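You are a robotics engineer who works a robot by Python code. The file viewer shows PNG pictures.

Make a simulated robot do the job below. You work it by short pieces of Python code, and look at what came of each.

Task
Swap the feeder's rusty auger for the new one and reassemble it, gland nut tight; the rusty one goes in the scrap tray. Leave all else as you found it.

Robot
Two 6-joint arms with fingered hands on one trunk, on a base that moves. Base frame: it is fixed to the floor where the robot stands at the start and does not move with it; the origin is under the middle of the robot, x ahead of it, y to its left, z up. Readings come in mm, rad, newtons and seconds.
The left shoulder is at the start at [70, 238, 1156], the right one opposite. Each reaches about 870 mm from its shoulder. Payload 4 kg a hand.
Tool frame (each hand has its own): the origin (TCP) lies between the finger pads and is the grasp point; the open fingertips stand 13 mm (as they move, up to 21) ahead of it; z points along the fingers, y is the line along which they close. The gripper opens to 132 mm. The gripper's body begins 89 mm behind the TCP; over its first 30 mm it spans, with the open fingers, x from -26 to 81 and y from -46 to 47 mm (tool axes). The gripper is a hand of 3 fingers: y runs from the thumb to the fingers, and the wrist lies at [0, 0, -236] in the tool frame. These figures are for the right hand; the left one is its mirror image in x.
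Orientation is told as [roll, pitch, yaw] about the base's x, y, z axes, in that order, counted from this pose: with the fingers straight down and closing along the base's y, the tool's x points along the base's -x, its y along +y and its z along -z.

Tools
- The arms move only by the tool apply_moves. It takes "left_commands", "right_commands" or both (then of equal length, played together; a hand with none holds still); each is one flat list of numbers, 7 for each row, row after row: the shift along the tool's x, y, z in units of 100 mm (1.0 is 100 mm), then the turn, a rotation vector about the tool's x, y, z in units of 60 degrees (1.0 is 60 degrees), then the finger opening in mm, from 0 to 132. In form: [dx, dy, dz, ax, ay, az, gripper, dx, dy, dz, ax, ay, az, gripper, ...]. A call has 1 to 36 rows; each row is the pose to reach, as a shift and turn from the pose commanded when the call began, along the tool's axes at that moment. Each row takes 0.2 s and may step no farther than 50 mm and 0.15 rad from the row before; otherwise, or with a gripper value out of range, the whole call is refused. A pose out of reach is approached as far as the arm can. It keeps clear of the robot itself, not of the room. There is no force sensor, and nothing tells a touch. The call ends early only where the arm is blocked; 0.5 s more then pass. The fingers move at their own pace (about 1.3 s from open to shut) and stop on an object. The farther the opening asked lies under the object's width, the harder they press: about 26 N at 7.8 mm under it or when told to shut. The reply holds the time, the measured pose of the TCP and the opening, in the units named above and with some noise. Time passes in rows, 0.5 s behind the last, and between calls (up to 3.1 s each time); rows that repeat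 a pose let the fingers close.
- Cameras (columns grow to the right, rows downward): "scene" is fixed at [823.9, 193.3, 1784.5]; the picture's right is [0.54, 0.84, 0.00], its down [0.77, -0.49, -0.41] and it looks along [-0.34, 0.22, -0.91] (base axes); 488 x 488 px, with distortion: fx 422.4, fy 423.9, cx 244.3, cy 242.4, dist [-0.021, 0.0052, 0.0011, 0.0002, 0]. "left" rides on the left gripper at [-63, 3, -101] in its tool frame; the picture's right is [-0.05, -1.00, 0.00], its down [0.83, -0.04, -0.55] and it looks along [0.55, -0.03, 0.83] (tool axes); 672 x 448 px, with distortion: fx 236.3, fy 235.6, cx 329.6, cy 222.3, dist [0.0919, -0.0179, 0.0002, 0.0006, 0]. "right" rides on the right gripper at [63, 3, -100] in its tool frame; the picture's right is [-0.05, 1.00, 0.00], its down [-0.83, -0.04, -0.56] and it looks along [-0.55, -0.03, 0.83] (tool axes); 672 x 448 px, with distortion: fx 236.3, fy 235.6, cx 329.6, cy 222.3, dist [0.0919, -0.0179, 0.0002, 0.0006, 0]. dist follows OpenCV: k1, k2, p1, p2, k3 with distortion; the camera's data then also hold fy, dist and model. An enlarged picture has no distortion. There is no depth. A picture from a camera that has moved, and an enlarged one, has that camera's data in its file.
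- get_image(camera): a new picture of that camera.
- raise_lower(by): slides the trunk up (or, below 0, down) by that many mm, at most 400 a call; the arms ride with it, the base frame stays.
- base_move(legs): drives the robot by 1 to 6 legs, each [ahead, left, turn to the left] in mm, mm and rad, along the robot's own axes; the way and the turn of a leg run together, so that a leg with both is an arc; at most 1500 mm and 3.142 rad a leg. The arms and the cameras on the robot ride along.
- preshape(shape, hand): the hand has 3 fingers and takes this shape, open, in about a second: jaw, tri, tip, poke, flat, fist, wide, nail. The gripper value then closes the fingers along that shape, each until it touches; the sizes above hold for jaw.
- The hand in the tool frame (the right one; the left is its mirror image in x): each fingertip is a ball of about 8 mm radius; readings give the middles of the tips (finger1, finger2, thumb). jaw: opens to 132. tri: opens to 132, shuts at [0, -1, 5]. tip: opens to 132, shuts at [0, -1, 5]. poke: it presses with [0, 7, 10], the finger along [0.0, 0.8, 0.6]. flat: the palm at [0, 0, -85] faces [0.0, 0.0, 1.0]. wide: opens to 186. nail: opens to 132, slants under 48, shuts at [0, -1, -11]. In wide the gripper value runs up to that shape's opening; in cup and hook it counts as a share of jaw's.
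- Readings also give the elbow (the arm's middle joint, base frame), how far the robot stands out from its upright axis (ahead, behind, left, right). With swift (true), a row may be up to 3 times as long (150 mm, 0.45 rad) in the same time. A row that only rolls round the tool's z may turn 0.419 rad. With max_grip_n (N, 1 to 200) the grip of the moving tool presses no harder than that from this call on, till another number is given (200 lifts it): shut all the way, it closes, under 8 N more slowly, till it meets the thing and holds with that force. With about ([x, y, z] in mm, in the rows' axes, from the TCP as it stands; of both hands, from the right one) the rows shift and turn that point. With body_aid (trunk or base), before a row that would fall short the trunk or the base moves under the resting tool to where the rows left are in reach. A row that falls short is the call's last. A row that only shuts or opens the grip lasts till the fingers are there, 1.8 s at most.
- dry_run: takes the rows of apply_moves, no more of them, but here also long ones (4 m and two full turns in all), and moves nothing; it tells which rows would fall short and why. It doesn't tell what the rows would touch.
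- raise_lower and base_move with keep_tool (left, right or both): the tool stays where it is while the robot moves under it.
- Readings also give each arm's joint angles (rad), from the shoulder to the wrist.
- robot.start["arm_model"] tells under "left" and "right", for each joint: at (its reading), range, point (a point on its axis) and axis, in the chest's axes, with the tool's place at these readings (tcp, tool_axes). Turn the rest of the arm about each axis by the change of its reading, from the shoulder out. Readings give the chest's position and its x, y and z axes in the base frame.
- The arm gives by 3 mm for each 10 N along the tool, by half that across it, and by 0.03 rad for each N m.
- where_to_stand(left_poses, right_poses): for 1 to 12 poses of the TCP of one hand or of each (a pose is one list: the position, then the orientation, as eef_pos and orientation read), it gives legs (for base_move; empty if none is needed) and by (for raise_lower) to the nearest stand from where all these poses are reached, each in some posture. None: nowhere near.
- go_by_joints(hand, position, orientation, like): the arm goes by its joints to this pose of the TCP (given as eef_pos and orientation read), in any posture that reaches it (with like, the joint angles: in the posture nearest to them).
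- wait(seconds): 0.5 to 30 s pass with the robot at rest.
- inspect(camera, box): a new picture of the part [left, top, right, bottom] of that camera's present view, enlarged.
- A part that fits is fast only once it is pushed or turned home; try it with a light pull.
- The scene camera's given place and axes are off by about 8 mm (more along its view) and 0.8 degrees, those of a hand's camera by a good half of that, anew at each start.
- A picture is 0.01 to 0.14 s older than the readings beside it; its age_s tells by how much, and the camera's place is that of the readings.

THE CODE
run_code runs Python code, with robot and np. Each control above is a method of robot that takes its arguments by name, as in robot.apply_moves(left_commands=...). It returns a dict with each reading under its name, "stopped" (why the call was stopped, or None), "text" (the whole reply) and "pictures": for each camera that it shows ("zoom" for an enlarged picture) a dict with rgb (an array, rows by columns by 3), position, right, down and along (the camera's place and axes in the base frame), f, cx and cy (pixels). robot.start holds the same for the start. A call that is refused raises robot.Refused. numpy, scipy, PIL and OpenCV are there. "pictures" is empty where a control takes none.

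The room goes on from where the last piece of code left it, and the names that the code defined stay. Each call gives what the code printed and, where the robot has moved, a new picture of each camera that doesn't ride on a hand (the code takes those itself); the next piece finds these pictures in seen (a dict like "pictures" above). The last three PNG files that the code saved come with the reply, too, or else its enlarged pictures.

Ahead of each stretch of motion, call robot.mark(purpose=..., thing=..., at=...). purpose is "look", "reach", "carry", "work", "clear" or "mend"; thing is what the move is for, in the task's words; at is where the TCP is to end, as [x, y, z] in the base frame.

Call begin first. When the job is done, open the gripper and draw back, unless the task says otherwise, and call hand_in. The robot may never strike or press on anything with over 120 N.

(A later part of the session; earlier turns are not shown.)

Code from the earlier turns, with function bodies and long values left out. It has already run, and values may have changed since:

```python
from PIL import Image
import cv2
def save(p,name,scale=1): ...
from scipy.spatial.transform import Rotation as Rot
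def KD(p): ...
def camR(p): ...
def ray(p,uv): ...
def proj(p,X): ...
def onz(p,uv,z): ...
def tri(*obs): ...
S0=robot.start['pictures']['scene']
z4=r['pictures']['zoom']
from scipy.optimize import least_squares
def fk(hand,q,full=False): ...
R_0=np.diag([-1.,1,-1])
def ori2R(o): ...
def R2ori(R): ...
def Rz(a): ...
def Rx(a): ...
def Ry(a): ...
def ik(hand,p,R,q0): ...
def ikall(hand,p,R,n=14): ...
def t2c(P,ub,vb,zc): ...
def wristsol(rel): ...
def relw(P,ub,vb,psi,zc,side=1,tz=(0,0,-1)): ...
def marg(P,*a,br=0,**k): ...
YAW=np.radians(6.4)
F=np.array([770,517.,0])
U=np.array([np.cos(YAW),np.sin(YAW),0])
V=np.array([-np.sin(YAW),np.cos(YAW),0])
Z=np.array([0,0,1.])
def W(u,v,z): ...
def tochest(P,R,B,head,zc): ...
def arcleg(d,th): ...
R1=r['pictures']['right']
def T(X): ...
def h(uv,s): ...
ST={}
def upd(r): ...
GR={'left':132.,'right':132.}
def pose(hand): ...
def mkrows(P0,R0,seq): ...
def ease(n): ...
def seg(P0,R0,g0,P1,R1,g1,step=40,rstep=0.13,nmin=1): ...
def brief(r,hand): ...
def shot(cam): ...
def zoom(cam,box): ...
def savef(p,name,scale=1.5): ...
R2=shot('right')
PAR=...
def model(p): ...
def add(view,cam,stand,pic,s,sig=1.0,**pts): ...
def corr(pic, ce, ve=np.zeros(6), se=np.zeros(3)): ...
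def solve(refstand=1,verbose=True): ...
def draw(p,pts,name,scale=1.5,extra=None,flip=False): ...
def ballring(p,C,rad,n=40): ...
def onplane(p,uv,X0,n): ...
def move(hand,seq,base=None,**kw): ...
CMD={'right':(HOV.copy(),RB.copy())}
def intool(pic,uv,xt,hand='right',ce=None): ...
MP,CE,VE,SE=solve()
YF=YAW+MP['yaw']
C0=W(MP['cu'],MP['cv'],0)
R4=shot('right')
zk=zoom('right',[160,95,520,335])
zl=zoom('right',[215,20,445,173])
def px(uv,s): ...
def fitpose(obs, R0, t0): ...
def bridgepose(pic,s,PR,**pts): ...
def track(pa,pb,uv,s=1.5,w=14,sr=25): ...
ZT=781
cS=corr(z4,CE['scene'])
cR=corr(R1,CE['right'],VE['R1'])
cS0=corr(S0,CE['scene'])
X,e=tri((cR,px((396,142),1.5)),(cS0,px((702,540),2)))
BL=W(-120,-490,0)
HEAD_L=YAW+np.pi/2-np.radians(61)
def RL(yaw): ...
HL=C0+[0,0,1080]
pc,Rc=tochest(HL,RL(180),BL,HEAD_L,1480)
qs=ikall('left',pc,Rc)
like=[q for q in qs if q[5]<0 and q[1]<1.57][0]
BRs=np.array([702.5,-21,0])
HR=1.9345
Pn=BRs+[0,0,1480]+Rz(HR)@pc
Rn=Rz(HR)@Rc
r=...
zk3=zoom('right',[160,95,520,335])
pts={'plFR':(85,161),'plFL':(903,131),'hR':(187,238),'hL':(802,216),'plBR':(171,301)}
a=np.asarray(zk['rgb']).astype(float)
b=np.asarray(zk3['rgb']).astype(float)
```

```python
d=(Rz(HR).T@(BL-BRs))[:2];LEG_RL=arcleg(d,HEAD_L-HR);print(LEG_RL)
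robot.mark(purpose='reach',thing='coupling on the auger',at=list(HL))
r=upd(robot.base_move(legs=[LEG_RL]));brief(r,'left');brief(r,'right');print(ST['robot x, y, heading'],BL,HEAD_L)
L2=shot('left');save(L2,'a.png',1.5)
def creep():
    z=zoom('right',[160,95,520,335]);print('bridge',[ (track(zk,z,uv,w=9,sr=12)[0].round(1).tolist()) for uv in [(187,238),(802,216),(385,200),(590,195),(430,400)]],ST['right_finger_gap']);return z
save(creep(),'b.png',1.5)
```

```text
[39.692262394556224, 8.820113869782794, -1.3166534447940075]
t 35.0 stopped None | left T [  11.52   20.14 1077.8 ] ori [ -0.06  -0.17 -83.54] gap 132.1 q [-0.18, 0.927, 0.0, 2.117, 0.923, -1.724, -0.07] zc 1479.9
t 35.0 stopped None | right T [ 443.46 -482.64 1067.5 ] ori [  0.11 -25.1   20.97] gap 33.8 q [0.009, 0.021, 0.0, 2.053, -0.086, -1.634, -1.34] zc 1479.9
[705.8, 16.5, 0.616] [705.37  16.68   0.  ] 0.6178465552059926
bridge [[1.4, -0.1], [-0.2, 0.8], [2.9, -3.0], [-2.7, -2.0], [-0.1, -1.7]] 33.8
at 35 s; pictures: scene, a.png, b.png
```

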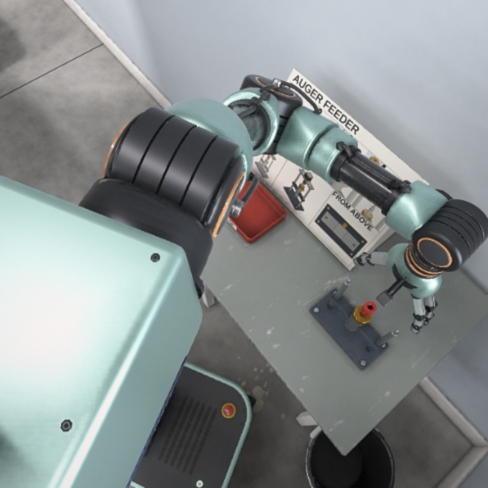

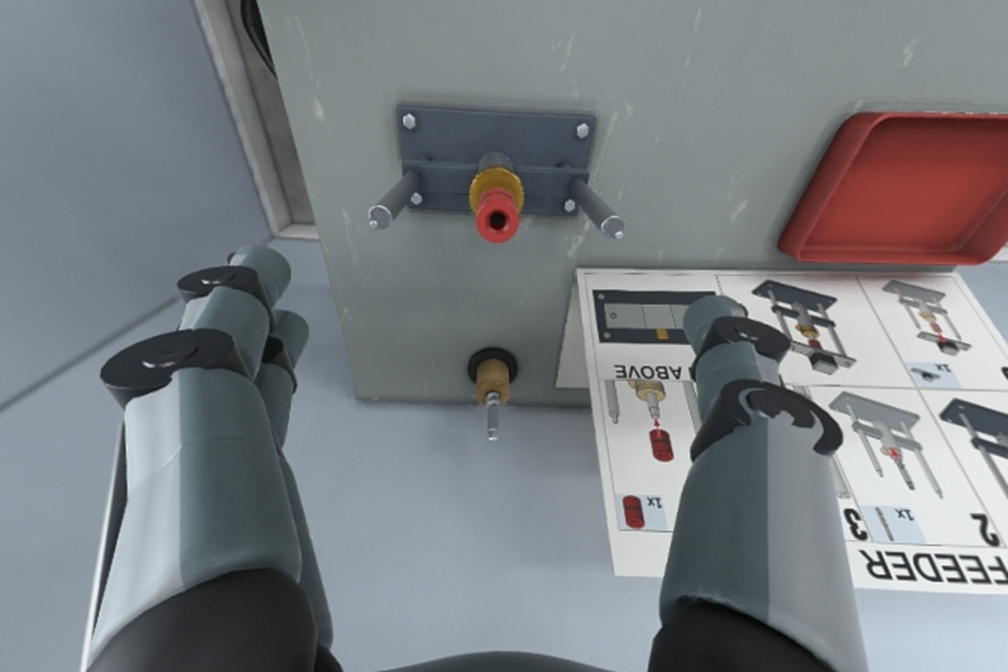

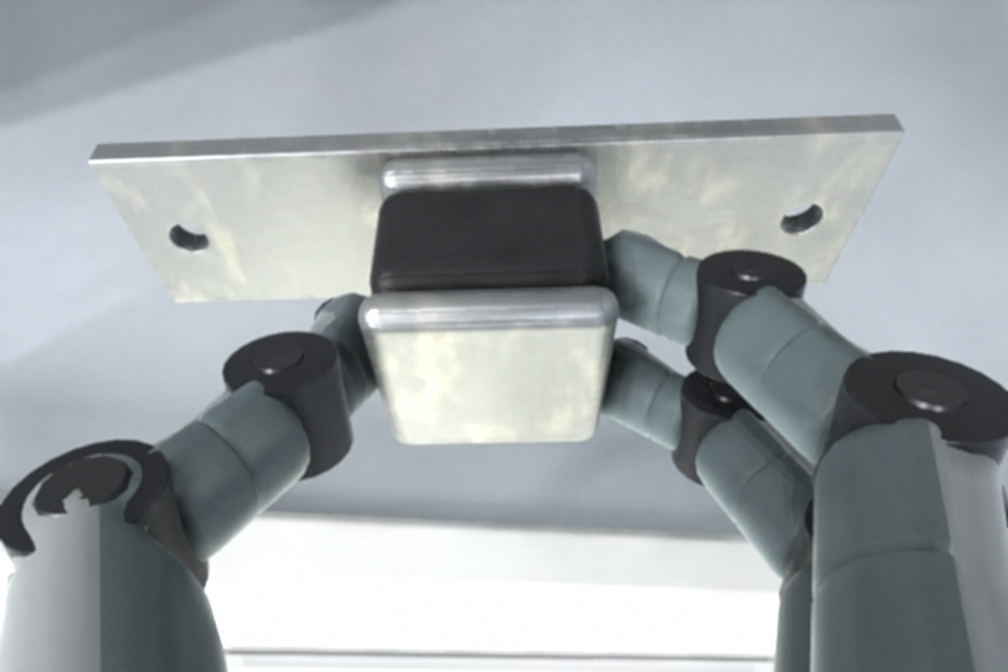

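```python
zk=zoom('right',[160,95,520,335])
la=zoom('left',[235,55,430,185]);save(la,'a.png',1.5)
lb=zoom('left',[272,222,384,297]);save(lb,'b.png',1.5)
lc=zoom('left',[275,92,387,167]);save(lc,'c.png',1.5)
PL2=pose('left')
```

```text
at 35 s; pictures: a.png, b.png, c.png
```

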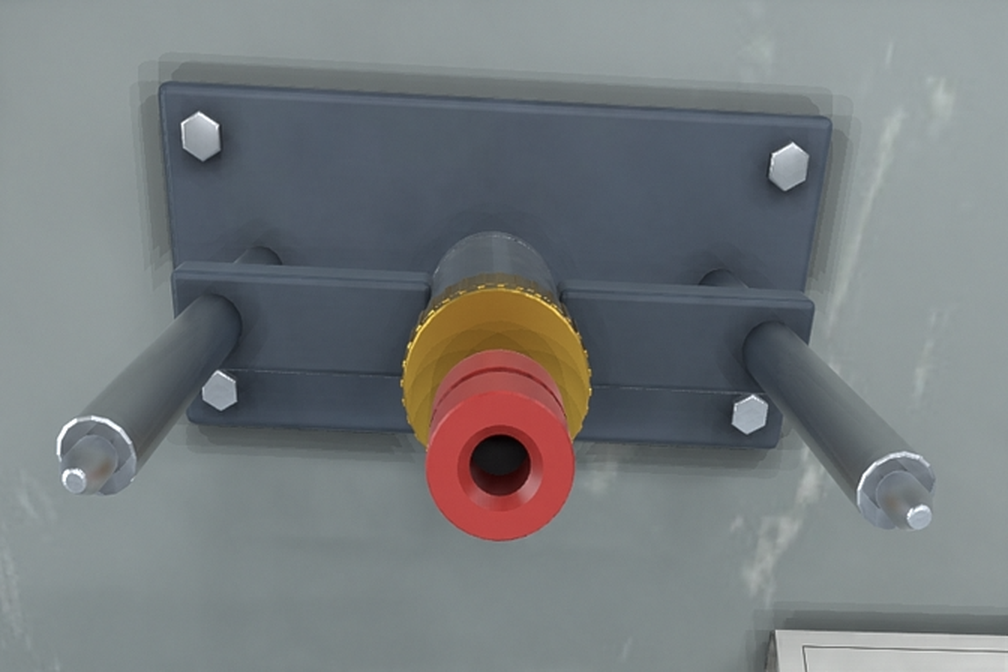

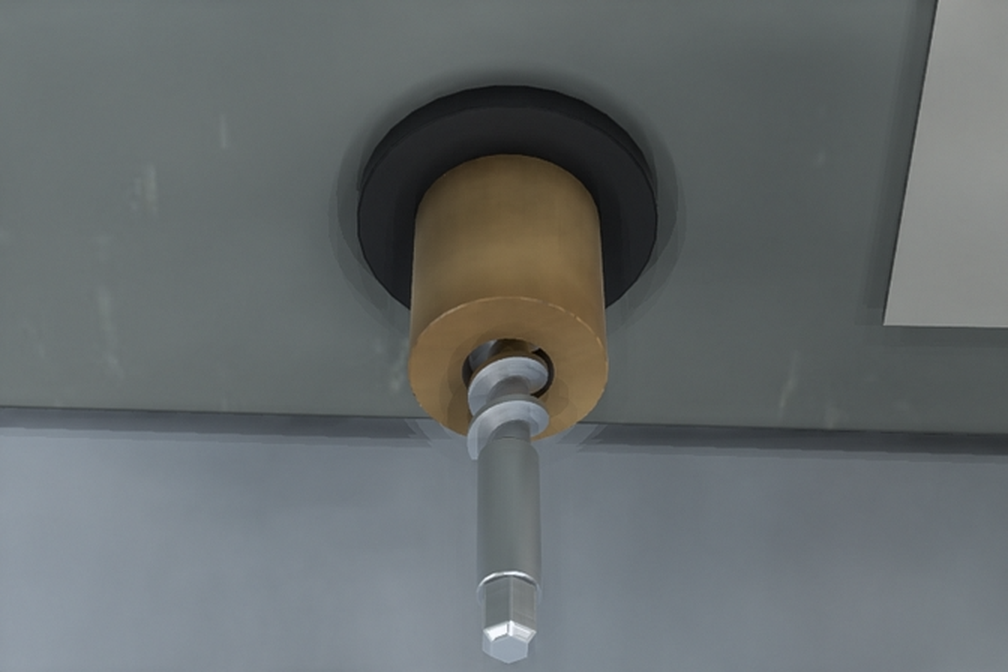

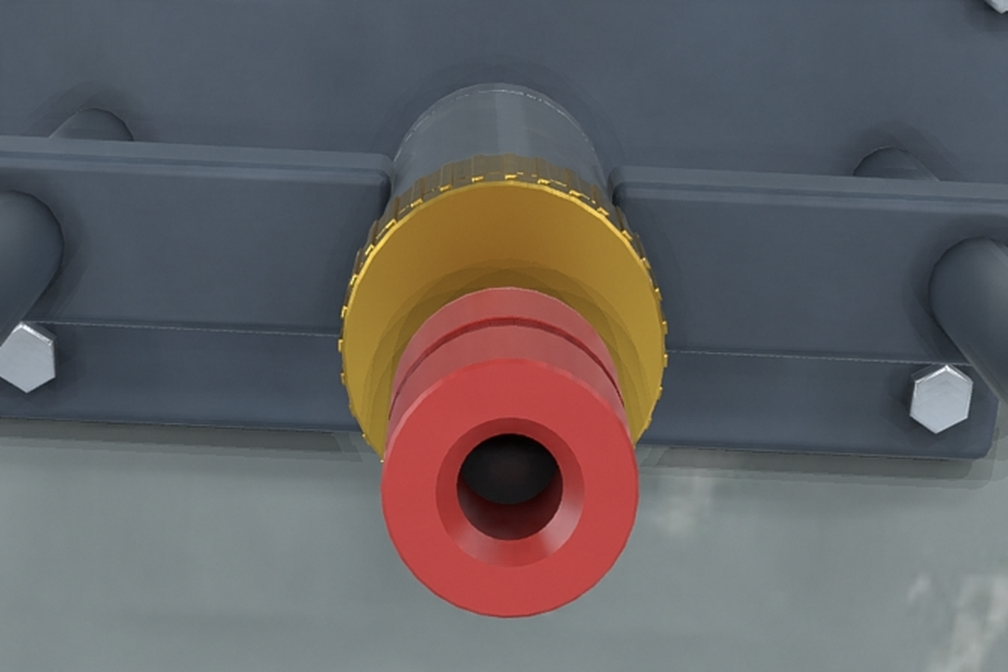

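```python
PAR.update(zco=(970,30))
_model=model
def model(p):
    M=_model(p);M['coup']=W(p['cu'],p['cv'],p['zco']);return M
add('L2','left',2,la,1.5,pinL=(918,518),pinR=(73,481),bFL=(789,167),bFR=(200,137),bBL=(750,415),bBR=(219,391))
add('L2','left',2,la,1.5,2,coup=(500,465))
add('L2','left',2,lb,1.5,2,newtop=(505,649),standtop=(509,368))
add('R5','right',1,zl,1.5,1.5,pinR=(91,466),pinL=(926,425),coup=(502,378))
MP,CE,VE,SE=solve(refstand=2)
YF=YAW+MP['yaw'];UF=Rz(YF)@[1,0,0];VF=Rz(YF)@[0,1,0];C0=W(MP['cu'],MP['cv'],0)
```

```text
cu=9.189(2.51) cv=19.069(2.62) yaw=0.006(0.00) zb=792.275(2.44) bx=80.133(0.26) by=33.075(0.17) px=65.914(0.20) zpin=988.154(2.19) zpl=980.782(2.20) hl=77.805(0.22) hw=20.632(0.11) th=5.169(0.26) nu=-1.389(2.97) nv=284.210(2.85) nz=911.147(2.48) sz=835.722(2.62) zco=970.499(2.29)
left [ 0.56  0.38 -0.13] [-0.2   0.16  0.2 ] sd [2.45 2.32 2.55] [0.11 0.17 0.23]
right [-2.14 -3.29 -6.66] [ 0.09 -0.11 -0.49] sd [2.57 1.89 2.47] [0.09 0.16 0.14]
scene [  2.11  -4.47 -11.23] [-0.15  0.55 -0.37] sd [3.21 3.13 3.39] [0.12 0.16 0.25]
stand 0 [ 0.83 -3.08] 0.12768535741885997
stand 1 [1.37 0.61] -0.024784186319539745
view L2 [-0.02  0.01  0.01] [ 0.01  0.02 -0.  ]
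view R0 [ 0.01 -0.03 -0.05] [-0.02 -0.01  0.  ]
view R1 [0.4  0.21 0.2 ] [ 0.   -0.05 -0.03]
view R2 [ 0.02  0.13 -0.3 ] [-0.01  0.01  0.02]
view R3 [-0.25 -0.53  0.21] [-0.    0.01  0.02]
view R5 [-0.15  0.16 -0.12] [ 0.   -0.    0.02]
view S [-0.  0.  0.] [ 0. -0. -0.]
rms 0.5464580544431793 []
at 35 s; pictures: none, as the robot has not moved
```

```python
CMD['left']=pose('left');GR['left']=132
PREC=C0+[0,0,1000]
robot.mark(purpose='reach',thing='coupling on the auger',at=list(C0+[0,0,964]))
sq=seg(*CMD['left'],110,PREC,RL(255),44,step=25,rstep=0.14)
sq=[(p,R,max(44,132-15*(i+1))) for i,(p,R,g) in enumerate(sq)]
r=move('left',sq)
L3=shot('left');save(L3,'a.png',1.5);PL3=pose('left');TP3=np.array(ST['left_fingertips'])
ld=zoom('left',[200,0,460,300]);save(ld,'b.png',2);print(ld['rgb'].shape)
```

```text
t 38.6 stopped None | left T [   8.81   17.53 1002.6 ] ori [-0.17  0.17 -8.37] gap 44.5 q [-0.218, 0.698, 0.0, 1.972, 0.681, -1.665, 1.061] zc 1479.9
   left joints allow a turn about the tool's z of [4.014, -1.92]
  err [-0.21 -1.57  2.6 ] [-0.15  0.19 -0.11] tips [[-11.9, 29.9, 4.6], [12.3, 29.4, 5.0], [0.4, -30.6, 4.0]]
(448, 672, 3)
at 39 s; pictures: scene, a.png, b.png
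```

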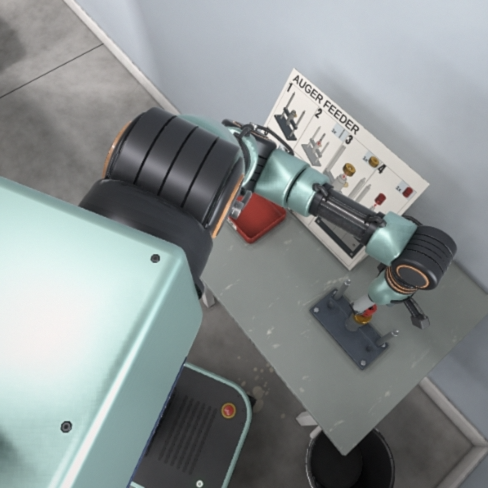

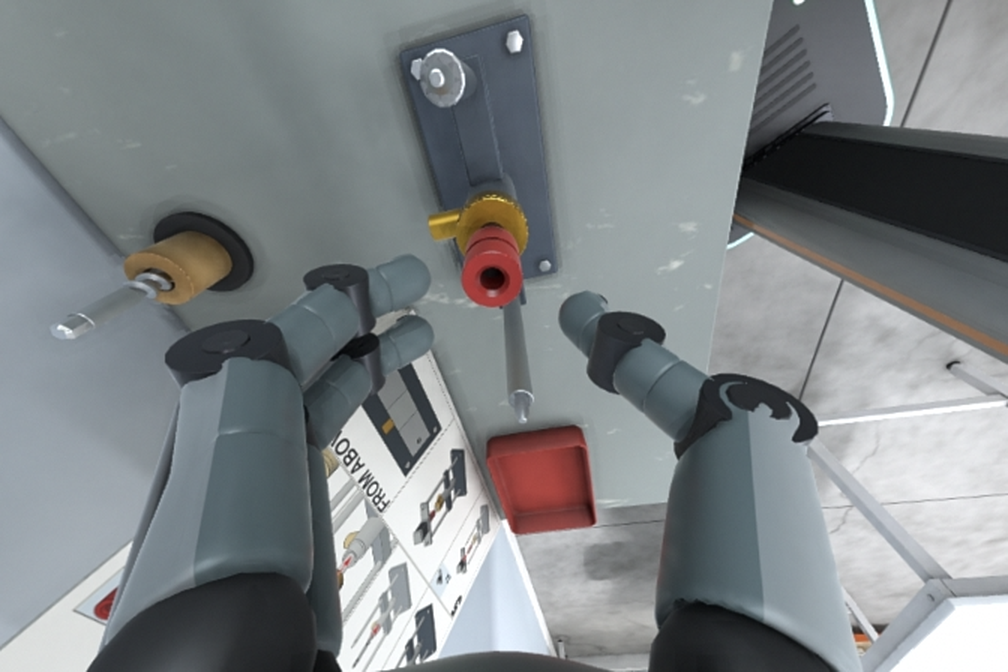

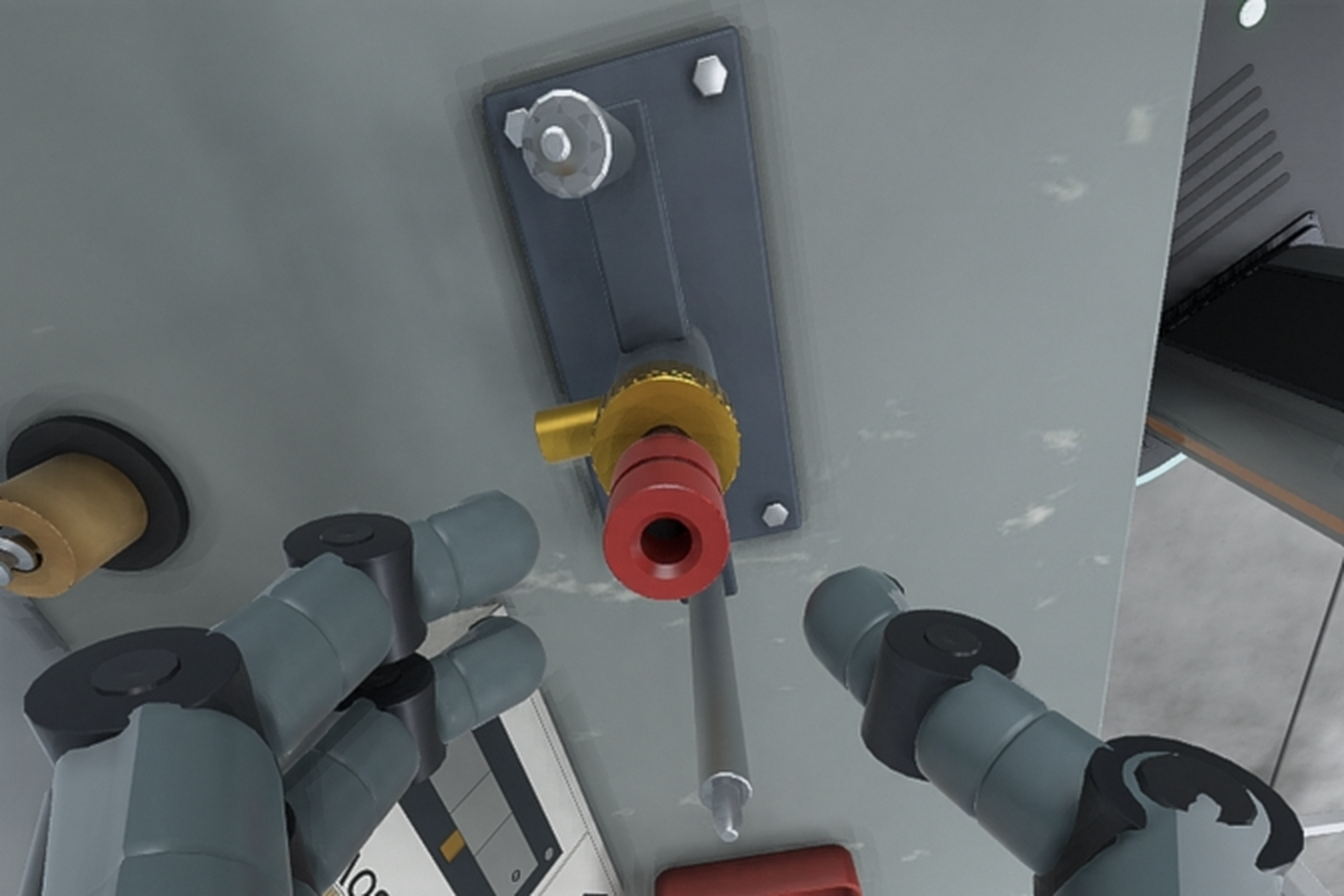

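```python
le=zoom('left',[5,130,185,250]);save(le,'b.png',1.5)
add('L3','left',2,ld,2,pinR=(555,145),pinL=(729,835),bFR=(709,76),bFL=(775,515))
add('L3','left',2,ld,2,1.5,coup=(666,543))
MP,CE,VE,SE=solve(refstand=2)
P,R=PL3;tips=[P+R@t for t in TP3]
lf=zoom('left',[230,135,440,275])
c=corr(lf,CE['left'])
draw(c,sum([ballring(c,t,8) for t in tips],[]),'a.png',extra=[(list(model(MP).values()),(255,255,0))])
for n,uv,xt in [('f1 PIP',(226,342),-22),('f1 PIP outer',(165,357),-21),('f1 DIP',(334,274),-21),('th PIP',(767,399),-10),('th PIP outer',(817,425),-9),('th DIP',(633,325),-9)]:
    print(n,intool(L3,h(uv,1.5),xt,'left'))
```

```text
cu=9.689(0.75) cv=18.695(0.75) yaw=0.006(0.00) zb=792.109(2.41) bx=80.171(0.26) by=33.050(0.17) px=65.940(0.20) zpin=988.068(2.17) zpl=980.699(2.17) hl=77.831(0.22) hw=20.640(0.11) th=5.171(0.26) nu=-0.832(1.47) nv=283.903(1.31) nz=911.139(2.47) sz=835.704(2.61) zco=970.456(2.24)
left [-0.08  0.19 -0.65] [-0.21  0.21  0.26] sd [0.81 1.34 1.93] [0.1  0.17 0.22]
right [-2.32 -3.37 -6.72] [ 0.09 -0.12 -0.48] sd [2.55 1.88 2.45] [0.09 0.15 0.14]
scene [  1.89  -3.89 -11.65] [-0.14  0.56 -0.36] sd [2.34 2.49 3.17] [0.12 0.16 0.25]
stand 0 [ 1.17 -3.25] 0.12371564669017843
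stand 1 [1.68 0.3 ] -0.024330459252951984
view L2 [-0.03 -0.02 -0.24] [ 0.   -0.03 -0.  ]
view L3 [-0.01  0.03  0.26] [-0.04  0.02 -0.  ]
view R0 [ 0.01 -0.03 -0.05] [-0.02 -0.01 -0.  ]
view R1 [0.38 0.21 0.22] [ 0.   -0.04 -0.03]
view R2 [ 0.03  0.11 -0.3 ] [-0.    0.01  0.02]
view R3 [-0.24 -0.52  0.19] [-0.01  0.01  0.02]
view R5 [-0.13  0.17 -0.12] [ 0.   -0.    0.02]
view S [0. 0. 0.] [ 0. -0.  0.]
rms 0.5366492103396424 []
f1 PIP [-22.    50.76 -45.6 ]
f1 PIP outer [-21.    58.63 -49.19]
f1 DIP [-21.    44.09 -12.47]
th PIP [-10.   -57.78 -42.61]
th PIP outer [ -9.   -64.09 -48.44]
th DIP [ -9.   -39.63 -12.63]
at 39 s; pictures: b.png, a.png
```

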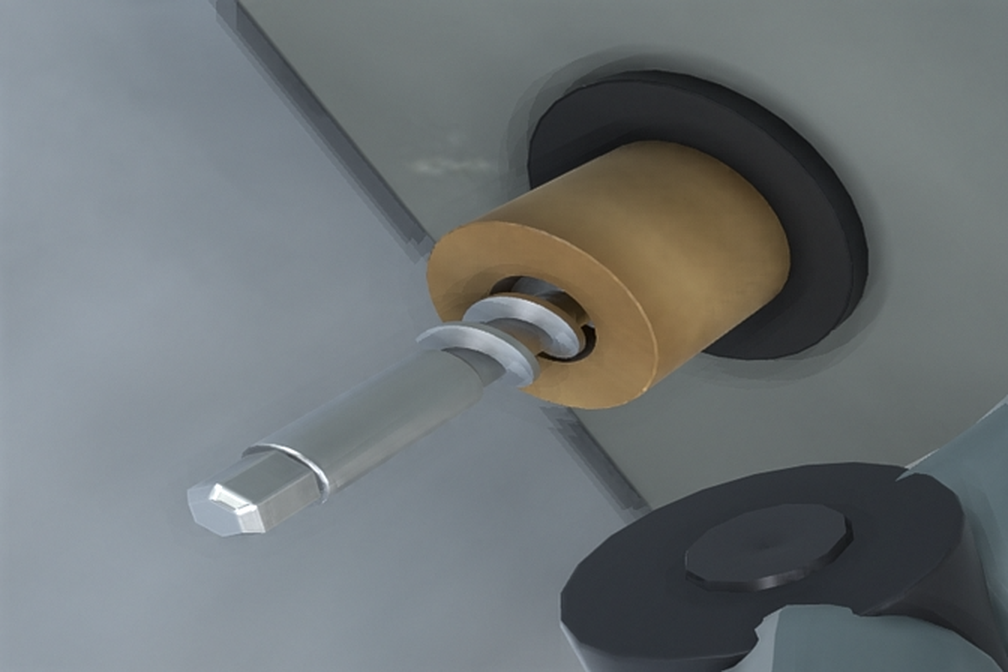

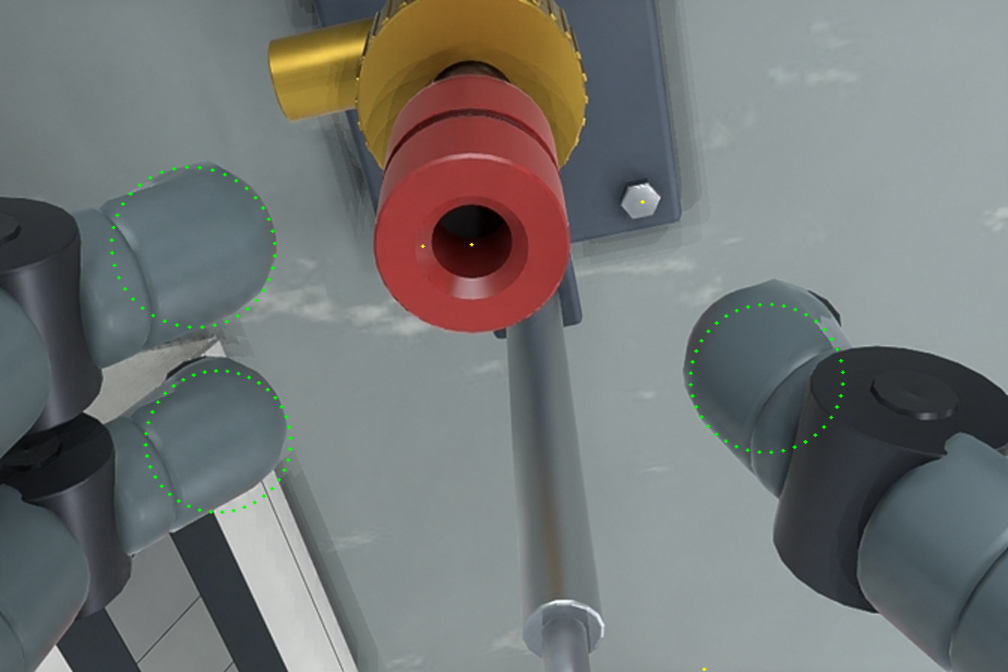

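```python
YF=YAW+MP['yaw'];UF=Rz(YF)@[1,0,0];VF=Rz(YF)@[0,1,0];C0=W(MP['cu'],MP['cv'],0)
def circle(Cc,rad,n=60,R=np.eye(3)): return [Cc+R@[rad*np.cos(t),rad*np.sin(t),0] for t in np.linspace(0,2*np.pi,n,endpoint=False)]
def zat(pic,uv,rad,Cc=None,far=False):
    # height at which the ray meets the vertical cylinder of this radius (near side)
    Cc=C0 if Cc is None else Cc
    o,d=ray(pic,uv);a=d[:2]@d[:2];w=(o-Cc)[:2];b=2*w@d[:2];cc=w@w-rad*rad;D=b*b-4*a*cc
    t=(-b+(1 if far else -1)*np.sqrt(max(D,0)))/(2*a);return (o+t*d)[2]
c=corr(lf,CE['left'],VE['L3'])
print('coup dia',np.linalg.norm(onz(c,px((374,245),1.5),MP['zco'])-onz(c,px((570,243),1.5),MP['zco'])),'bore',np.linalg.norm(onz(c,px((432,242),1.5),MP['zco']-2)-onz(c,px((513,242),1.5),MP['zco']-2)))
print('coup top',zat(c,px((472,156),1.5),12.4),'groove',zat(c,px((472,113),1.5),12.4),'bottom',zat(c,px((472,74),1.5),12.4))
c5=corr(zl,CE['right'],VE['R5'],SE[1])
print('R: coup top',zat(c5,px((500,310),1.5),12.4),'groove',zat(c5,px((499,259),1.5),12.4),'bottom',zat(c5,px((497,206),1.5),12.4),'nut top',zat(c5,px((496,98),1.5),19.3),'nut bottom',zat(c5,px((495,53),1.5),19.7),'nut hole',zat(c5,px((497,170),1.5),7.3))
def rebase(hand,k=1.0):
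    Pm,Rm=pose(hand);Pc,Rc=CMD[hand]
    CMD[hand]=(Pc+k*(Pm-Pc),Rot.from_rotvec(k*Rot.from_matrix(Rm@Rc.T).as_rotvec()).as_matrix()@Rc)
rebase('left',0.9)
RC=RL(255);GC=C0+[0,0,960]-RC[:,1]*1.5
robot.mark(purpose='reach',thing='coupling on the auger',at=list(GC))
sq=seg(*CMD['left'],44,GC,RC,36,step=15)+[(GC,RC,36),(GC,RC,0),(GC,RC,0)]
r=move('left',sq)
lg=zoom('left',[230,135,440,275]);save(lg,'a.png',1.5);PL4=pose('left')
```

```text
coup dia 25.037319295002092 bore 10.490437306916158
coup top 972.5316415423179 groove 957.3296431336364 bottom 940.9070321247503
R: coup top 971.8316379252029 groove 957.4349992386473 bottom 941.0168153484079 nut top 918.7280510733219 nut bottom 902.198486407184 nut hole 918.0185849049303
t 41.1 stopped None | left T [  9.17  18.09 960.2 ] ori [ 0.23  0.06 -7.91] gap 15.1 q [-0.222, 0.595, 0.0, 1.866, 0.576, -1.59, 0.979] zc 1479.9
   left joints allow a turn about the tool's z of [3.84, -1.92]
  err [-0.23  0.83  0.2 ] [0.23 0.02 0.37] tips [[-11.5, 13.1, 4.9], [11.3, 15.5, 5.5], [0.8, -14.1, 2.3]]
at 41 s; pictures: scene, a.png
```

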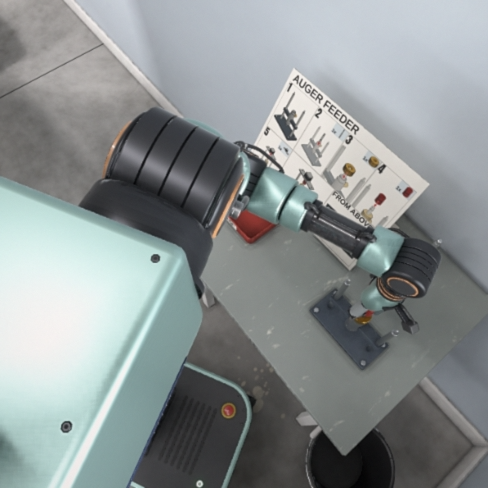

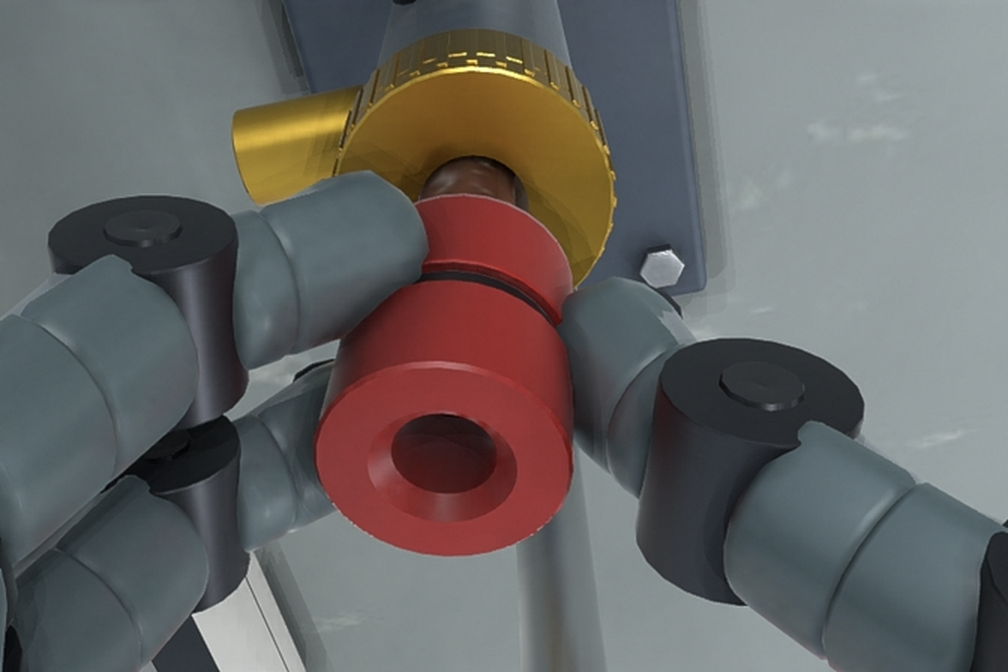

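```python
def edgefit_circle(pic,uvs,Cc,rad,axis=np.array([0,0,1.]),free='xy'):
    # fit circle centre (and others) to picked rim points
    def f(x):
        C=Cc+[x[0],x[1],x[2] if 'z' in free else 0];rr=rad+(x[3] if 'r' in free else 0)
        return np.r_[[np.linalg.norm(onplane(pic,uv,C,axis)-C)-rr for uv in uvs],1e-3*x]
    so=least_squares(f,np.zeros(4));x=so.x
    return Cc+[x[0],x[1],x[2] if 'z' in free else 0],rad+(x[3] if 'r' in free else 0),so.fun[:len(uvs)].std()
c=corr(lg,CE['left']);P,R=PL4
def PX(l,s=1.5): return [px(u,s) for u in l]
for n,l,z,rad in [('top',[(315,450),(445,556),(573,460),(440,362),(350,393),(535,400),(350,520),(535,525)],972,12.4),('bottom',[(425,198),(470,195),(520,207),(555,238),(571,275)],941,12.4),('nut',[(470,70),(380,102),(341,160),(560,100),(605,160),(612,215),(595,262)],918.5,19.2)]:
    C,rr,e=edgefit_circle(c,PX(l),C0+[0,0,z],rad,free='xyr' if n!='bottom' else 'xy');print(n,T(C),rr,e,'tool',R.T@(C-P))
print(T(onz(c,px((662,268),1.5),MP['zb'])),T(model(MP)['bFL']))
```

```text
top [  7.52  20.72 972.  ] 11.697029678139467 0.3706706427220155 tool [  2.26   2.19 -11.79]
bottom [  9.35  18.49 941.  ] 12.4 0.1374058977978589 tool [-0.09  0.35 19.2 ]
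nut [  9.93  17.54 918.5 ] 18.45809719024884 0.07752093341609564 tool [-0.91 -0.52 41.7 ]
[-69.52 -15.84 792.11] [-70.29 -14.81 792.11]
at 41 s; pictures: none, as the robot has not moved
```

```python
robot.mark(purpose='carry',thing='coupling, off the auger',at=list(GC+[0,0,55]))
sq=[(GC+[0,0,d],RC,0) for d in (2,5,9,14,20,28,38,48,55)]
r=move('left',sq)
lh=zoom('left',[230,135,440,275]);save(lh,'a.png',1.5);PL5=pose('left')
save(shot('left'),'b.png',1.5)
_=creep()
```

```text
t 43.3 stopped None | left T [   8.89   17.32 1013.9 ] ori [ 0.29  0.06 -7.91] gap 14.7 q [-0.218, 0.73, 0.0, 2.002, 0.709, -1.674, 1.098] zc 1479.9
   left joints allow a turn about the tool's z of [4.014, -1.92]
  err [-0.43  0.03 -1.1 ] [0.29 0.02 0.37] tips [[-11.5, 13.1, 4.9], [11.3, 15.5, 5.5], [0.8, -14.1, 2.3]]
bridge [[-0.1, -0.8], [0.3, -0.0], [-0.5, -0.0], [-0.4, 0.4], [-0.1, -0.0]] 34.4
at 43 s; pictures: scene, a.png, b.png
```

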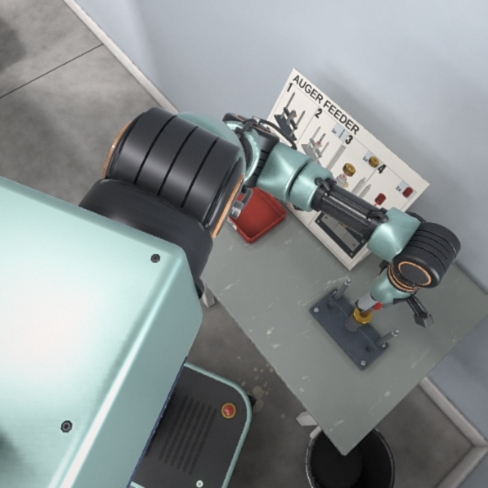

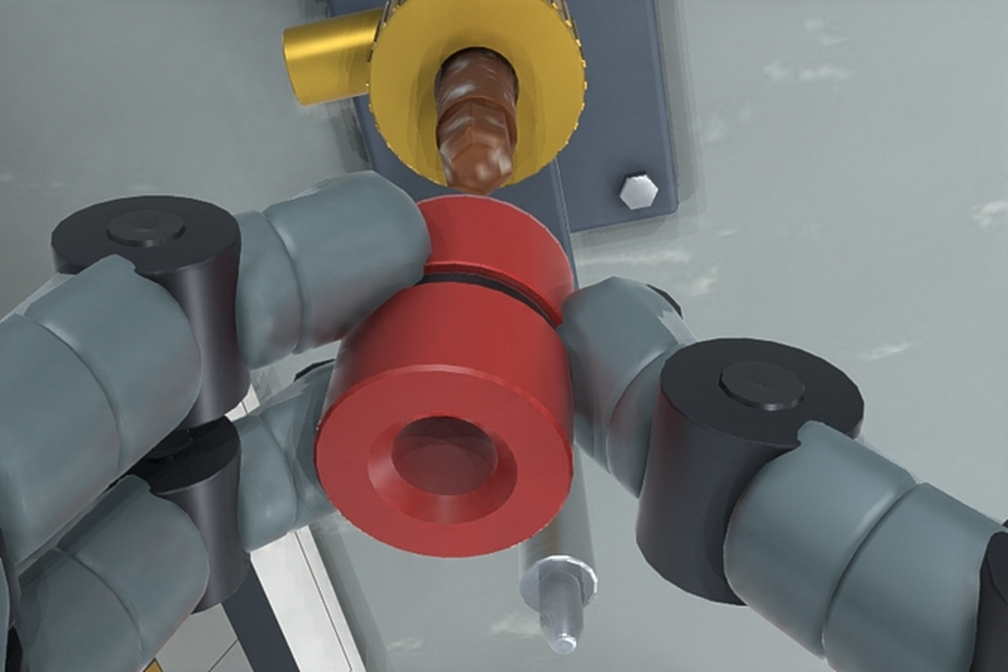

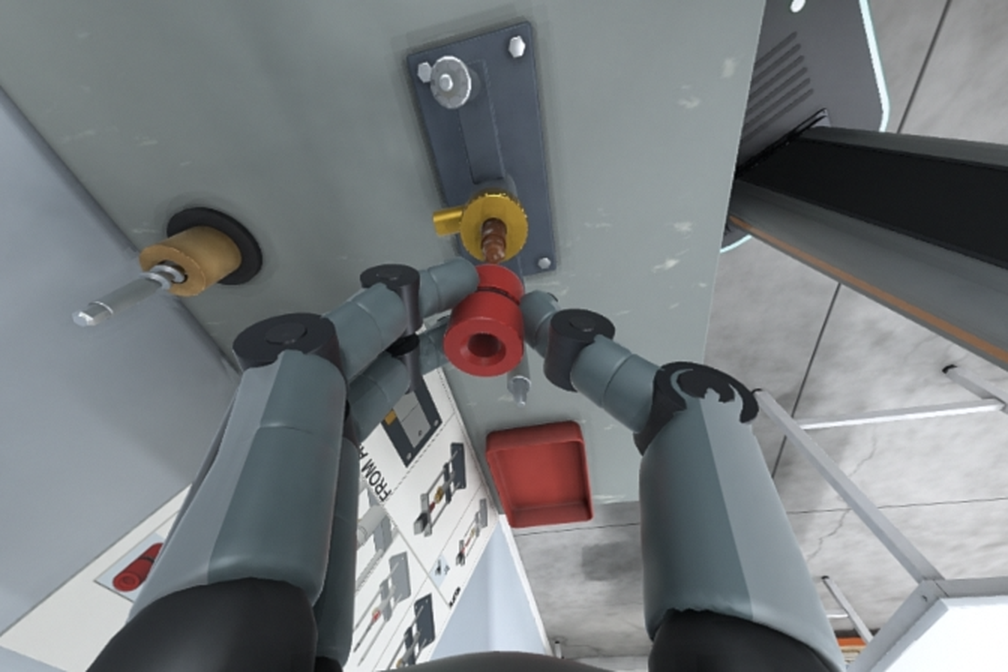

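```python
L5=shot('left')
li=zoom('left',[273,120,385,195]);save(li,'a.png',1.5)
def ortho(pic,z,u0,u1,v0,v1,res=1.0):
    us=np.arange(u0,u1,res);vs=np.arange(v1,v0,-res);G=np.stack(np.meshgrid(us,vs),-1).reshape(-1,2)
    X=F+G[:,:1]*U+G[:,1:]*V+z*Z;uv=proj(pic,X).astype(np.float32).reshape(len(vs),len(us),2)
    return cv2.remap(np.asarray(pic['rgb']).astype(np.uint8),uv[...,0],uv[...,1],cv2.INTER_LINEAR)
def hp(im):
    g=cv2.cvtColor(im,cv2.COLOR_RGB2GRAY).astype(np.float32);return cv2.GaussianBlur(g,(0,0),1.2)-cv2.GaussianBlur(g,(0,0),8)
cA=corr(L2,CE['left'],VE['L2']);cB=corr(L3,CE['left'],VE['L3']);cC=corr(R2,CE['right'],VE['R2'],SE[1])
for z in range(772,790,2):
    a=hp(ortho(cA,z,-110,170,-175,-45));b=hp(ortho(cB,z,-110,170,-175,-45))
    print(z,np.corrcoef(a[10:-10,10:-10].ravel(),b[10:-10,10:-10].ravel())[0,1].round(3),end='; ')
Image.fromarray(np.vstack([ortho(cA,780,-200,200,-200,80,0.5),ortho(cB,780,-200,200,-200,80,0.5)])).save('b.png')
```

```text
772 -0.001; 774 -0.001; 776 0.0; 778 -0.0; 780 -0.001; 782 -0.001; 784 -0.0; 786 0.0; 788 -0.0;
at 43 s; pictures: a.png, b.png
```

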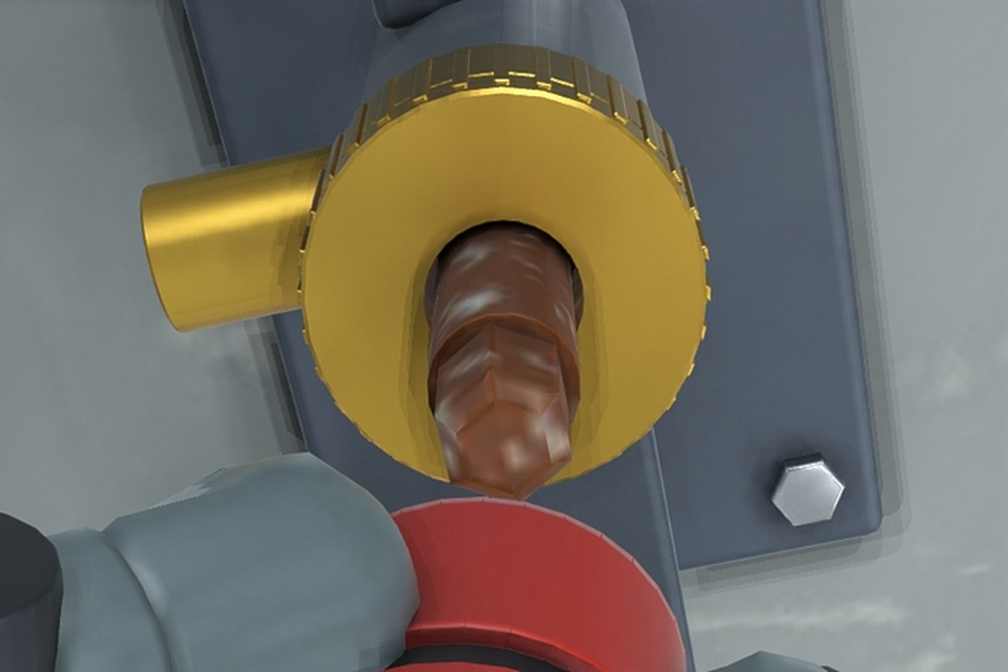

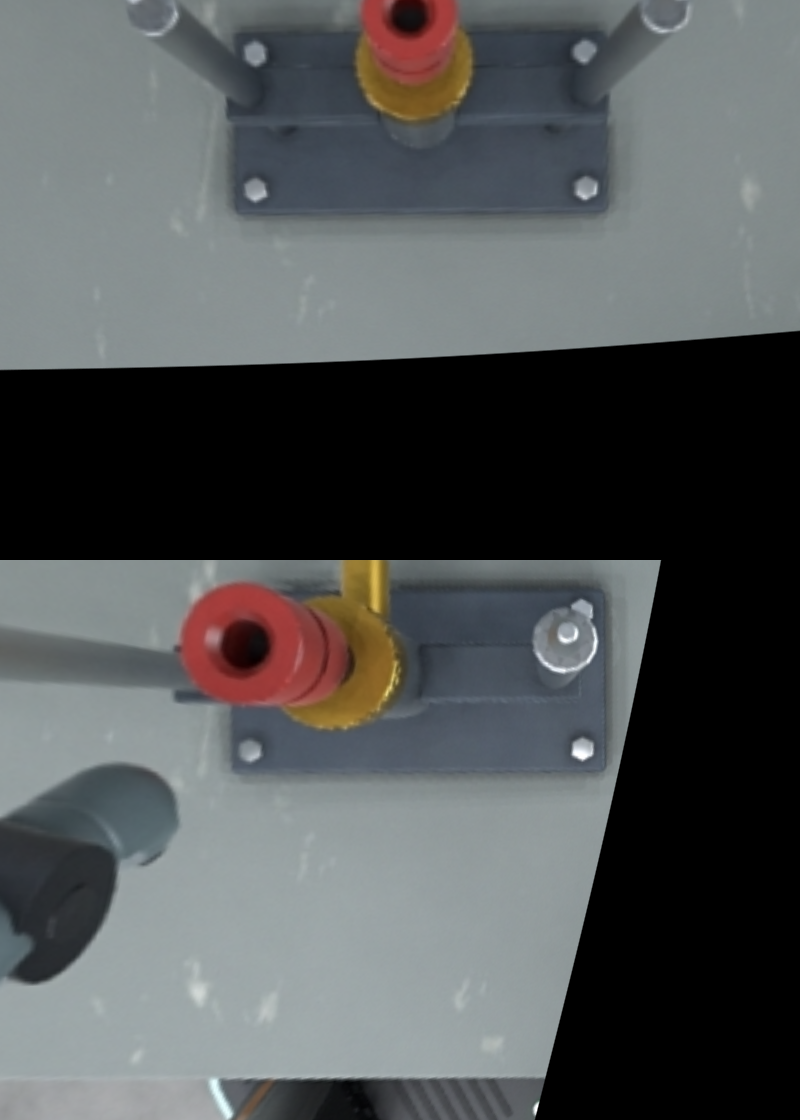

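```python
cD=corr(R4,CE['right'],np.zeros(6),SE[1])
for z in range(772,790,2):
    out=[]
    for pa,pb,bx in [(cA,cB,(-70,-20,-95,-40)),(cA,cD,(-125,-88,-45,110)),(cA,cC,(-125,-88,-45,110))]:
        a=hp(ortho(pa,z,*bx,0.5));b=hp(ortho(pb,z,*bx,0.5));out.append(np.corrcoef(a[8:-8,8:-8].ravel(),b[8:-8,8:-8].ravel())[0,1].round(3))
    print(z,np.array(out))
from scipy.ndimage import map_coordinates,gaussian_filter
def edgefit(pic,modelf,x0,sig,iters=(10,5,3,2),name=None,smooth=0.8):
    # modelf(x)-> list of (points Nx3, tangents Nx3); finds colour edges along normals
    im=np.asarray(pic['rgb']).astype(float);im=np.stack([gaussian_filter(im[...,k],smooth) for k in range(3)],-1)
    x=np.array(x0,float);sig=np.array(sig,float);x0=np.array(x0,float)
    for sr in iters:
        X,Tn=modelf(x);uv=proj(pic,X);t=proj(pic,X+0.05*Tn)-uv;t/=np.linalg.norm(t,axis=1,keepdims=True);n=np.c_[-t[:,1],t[:,0]]
        ds=np.arange(-sr-1,sr+1.01,0.25);S_=uv[:,None,:]+ds[None,:,None]*n[:,None,:]
        prof=np.stack([map_coordinates(im[...,k],[S_[...,1],S_[...,0]],order=1,mode='nearest') for k in range(3)],-1)
        g=np.linalg.norm(prof[:,6:]-prof[:,:-6],axis=2);dm=ds[3:-3]
        k=(g*np.exp(-0.5*(dm/sr)**2)).argmax(1);gm=g[np.arange(len(g)),k]
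        tgt=uv+dm[k][:,None]*n;w=np.clip(gm/20,0,1)*((uv[:,0]>2)&(uv[:,1]>2)&(uv[:,0]<im.shape[1]-3)&(uv[:,1]<im.shape[0]-3))
        f=lambda y: np.r_[w*np.sum((proj(pic,modelf(x0+y*sig)[0])-tgt)*n,1),y]
        so=least_squares(f,(x-x0)/sig,loss='cauchy',f_scale=1.0);x=x0+so.x*sig
    res=so.fun[:len(tgt)]
    if name: draw(pic,modelf(x)[0],name)
    return x,float(np.median(np.abs(res[w>0.5]))) if (w>0.5).any() else 99
def arc(Cc,R,rad,a0,a1,n=30):
    t=np.radians(np.linspace(a0,a1,n));return Cc+(R@np.array([rad*np.cos(t),rad*np.sin(t),0*t])).T,(R@np.array([-np.sin(t),np.cos(t),0*t])).T
def sil(pic,Cc,ax,rad,z0,z1,side,n=10):
    d=pic['position']-Cc;d=d-ax*(d@ax);D=np.linalg.norm(d);d/=D;e=np.cross(ax,d)*side
    off=rad*(d*rad/D+e*np.sqrt(1-rad*rad/D/D));return Cc+off+np.linspace(z0,z1,n)[:,None]*ax,np.tile(ax,(n,1))
def cat(*l): return np.vstack([a for a,b in l]),np.vstack([b for a,b in l])
def facing(pic,Cc,ax):
    d=pic['position']-Cc;d=d-ax*(d@ax);d/=np.linalg.norm(d);return np.c_[d,np.cross(ax,d),ax]
def axis_of(a,b): v=np.array([a,b,1.]);return v/np.linalg.norm(v)
def coupmodel(pic):
    def m(x):
        Cc=x[:3];ax=axis_of(x[3],x[4]);R=facing(pic,Cc,ax);rad=x[5];Lh=x[6]
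        return cat(arc(Cc+ax*(Lh-0.3),R,rad,85,275,30),arc(Cc,R,rad,-15,55,14),arc(Cc+ax*Lh,R,x[7],0,350,24),arc(Cc+ax*Lh,R,rad-0.5,-50,50,14))
    return m
c=corr(lf,CE['left'],VE['L3'])
x,e=edgefit(c,coupmodel(c),[*C0[:2],941,0,0,12.4,30,7.2],[.5,.5,2,.01,.01,1,2,1],name='a.png');print(T(x[:3]),x[3:],e);XC0=x
c=corr(lh,CE['left']);P,R=PL5
x,e=edgefit(c,coupmodel(c),[*(P+R@[0,0.4,19.2]),-0.07,0.06,*XC0[5:]],[3,3,3,.1,.1,.01,.01,.01],name='b.png');print('tool',R.T@(x[:3]-P),R.T@axis_of(*x[3:5]),x[3:],e)
```

```text
772 [ 0.62 -0.01  0.05]
774 [ 0.72 -0.01  0.05]
776 [ 0.78 -0.01  0.05]
778 [ 0.79 -0.01  0.05]
780 [ 0.76 -0.01  0.05]
782 [ 0.68 -0.02  0.06]
784 [ 0.57 -0.03  0.06]
786 [ 0.46 -0.04  0.06]
788 [ 0.33 -0.04  0.07]
[  9.6   18.59 941.3 ] [ 0.01 -0.   12.69 30.25  7.11] 0.29137731346961393
tool [-2.89  2.67 17.28] [ 0.13  0.07 -0.99] [-0.12  0.08 12.68 30.25  7.11] 0.2924830828221553
at 43 s; pictures: a.png, b.png
```

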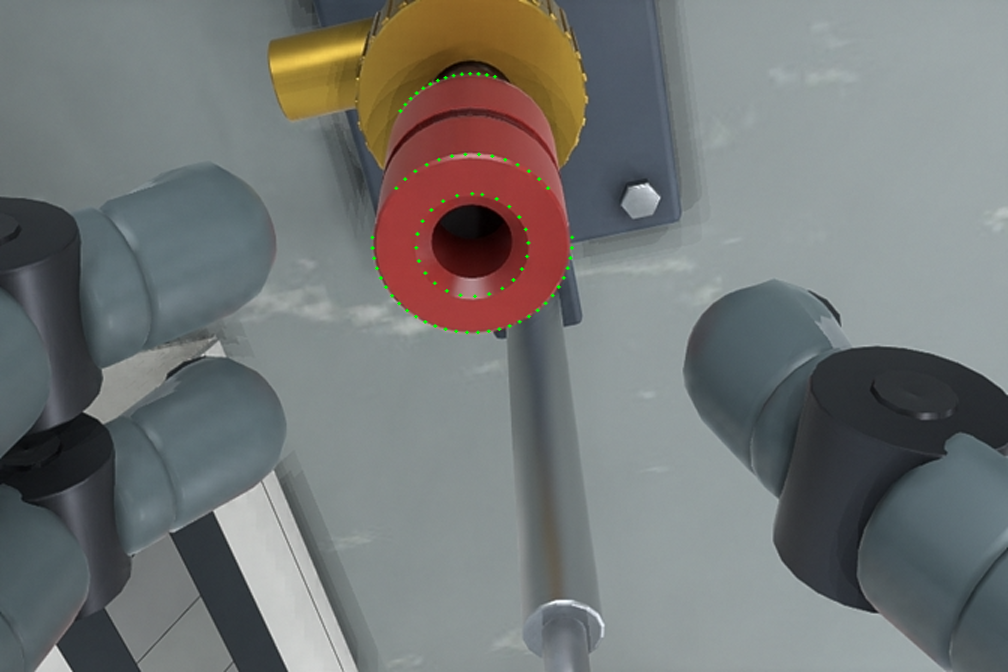

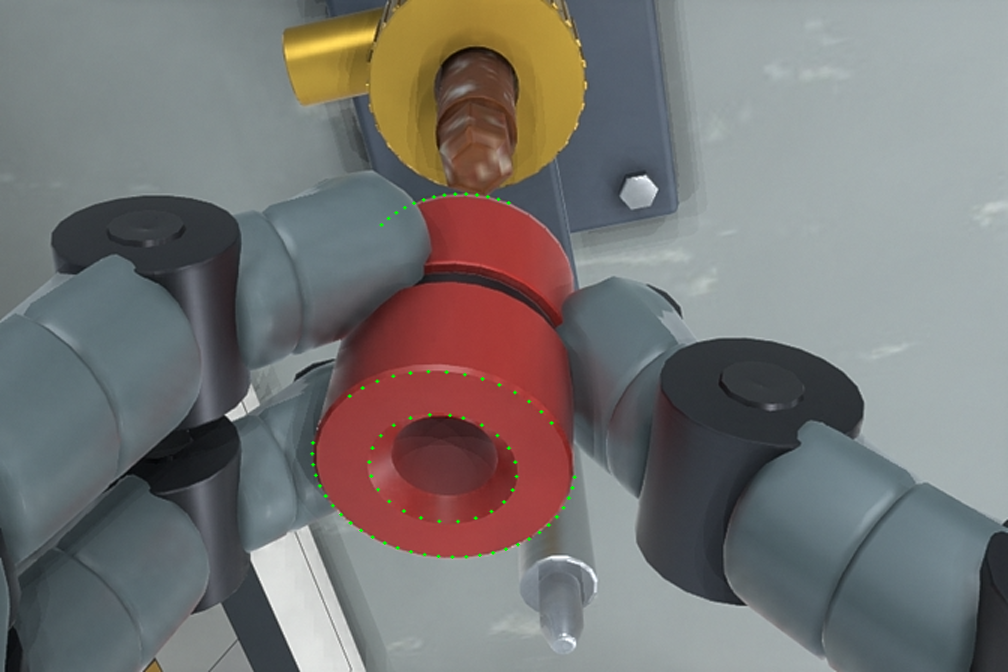

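```python
ZT=778.
def coupmodel(pic,a0=-60,a1=12):
    def m(x):
        Cc=x[:3];ax=axis_of(x[3],x[4]);R=facing(pic,Cc,ax);rad=x[5];Lh=x[6]
        return cat(arc(Cc+ax*(Lh-0.4),R,rad,85,275,30),arc(Cc+ax*0.3,R,rad,a0,a1,20),arc(Cc+ax*Lh,R,x[7],0,350,24),sil(pic,Cc,ax,rad,20,28,1,6))
    return m
c=corr(lf,CE['left'],VE['L3'])
x,e=edgefit(c,coupmodel(c,-60,60),[*C0[:2],941,0,0,12.4,30,7.2],[.5,.5,2,.003,.003,1,2,1]);print(T(x[:3]),x[3:],e);XC0=x
c=corr(lh,CE['left']);P,R=PL5
x,e=edgefit(c,coupmodel(c),[*(P+R@[0,0.4,19.2]),-0.07,0.06,*XC0[5:]],[3,3,3,.1,.1,.01,.01,.01],name='b.png');print('tool',R.T@(x[:3]-P),R.T@axis_of(*x[3:5]),x[3:],e)
cb_t,ca_t=R.T@(x[:3]-P),R.T@axis_of(*x[3:5])
# old hex orientation
c=corr(li,CE['left'])
for uv in [(490,372),(558,384),(572,462),(524,499),(448,482),(434,415),(492,326),(505,440)]:
    X=onz(c,px(uv,1.5),950 if uv!=(492,326) else 941)-C0;print(uv,np.round([X@UF,X@VF],1),round(np.degrees(np.arctan2(X@VF,X@UF))))
print('shoulder',zat(c,px((503,314),1.5),6.5),'hex top',onplane(c,px((505,447),1.5),C0,RC[:,0])[2],'nut top',zat(c,px((505,90),1.5),18.7),'nut bot',zat(c,px((505,44),1.5),19.4))
print('port',[T(onz(c,px(uv,1.5),z)) for uv in [(143,195),(178,328)] for z in (880,890)])
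```

```text
[  9.77  18.63 940.64] [-0.   -0.   12.44 31.57  7.16] 0.0831435146130082
tool [-2.8   2.68 18.43] [ 0.13  0.06 -0.99] [-0.12  0.08 12.44 31.57  7.16] 0.20275419765691852
(490, 372) [ 5.5 -0.1] -1
(558, 384) [ 3.4 -5.2] -57
(572, 462) [-3.2 -5.1] -123
(524, 499) [-5.6 -0.6] -174
(448, 482) [-2.9  5.2] 119
(434, 415) [2.9 5. ] 60
(492, 326) [ 6.2 -0.3] -3
(505, 440) [-0.3 -0.1] -160
shoulder 939.1154741259634 hex top 952.1402488438075 nut top 914.0629867287867 nut bot 898.440105563112
port [array([ 17.58,  56.77, 880.  ]), array([ 19.91,  54.6 , 890.  ]), array([  2.81,  57.17, 880.  ]), array([  5.76,  54.99, 890.  ])]
at 43 s; pictures: b.png
```

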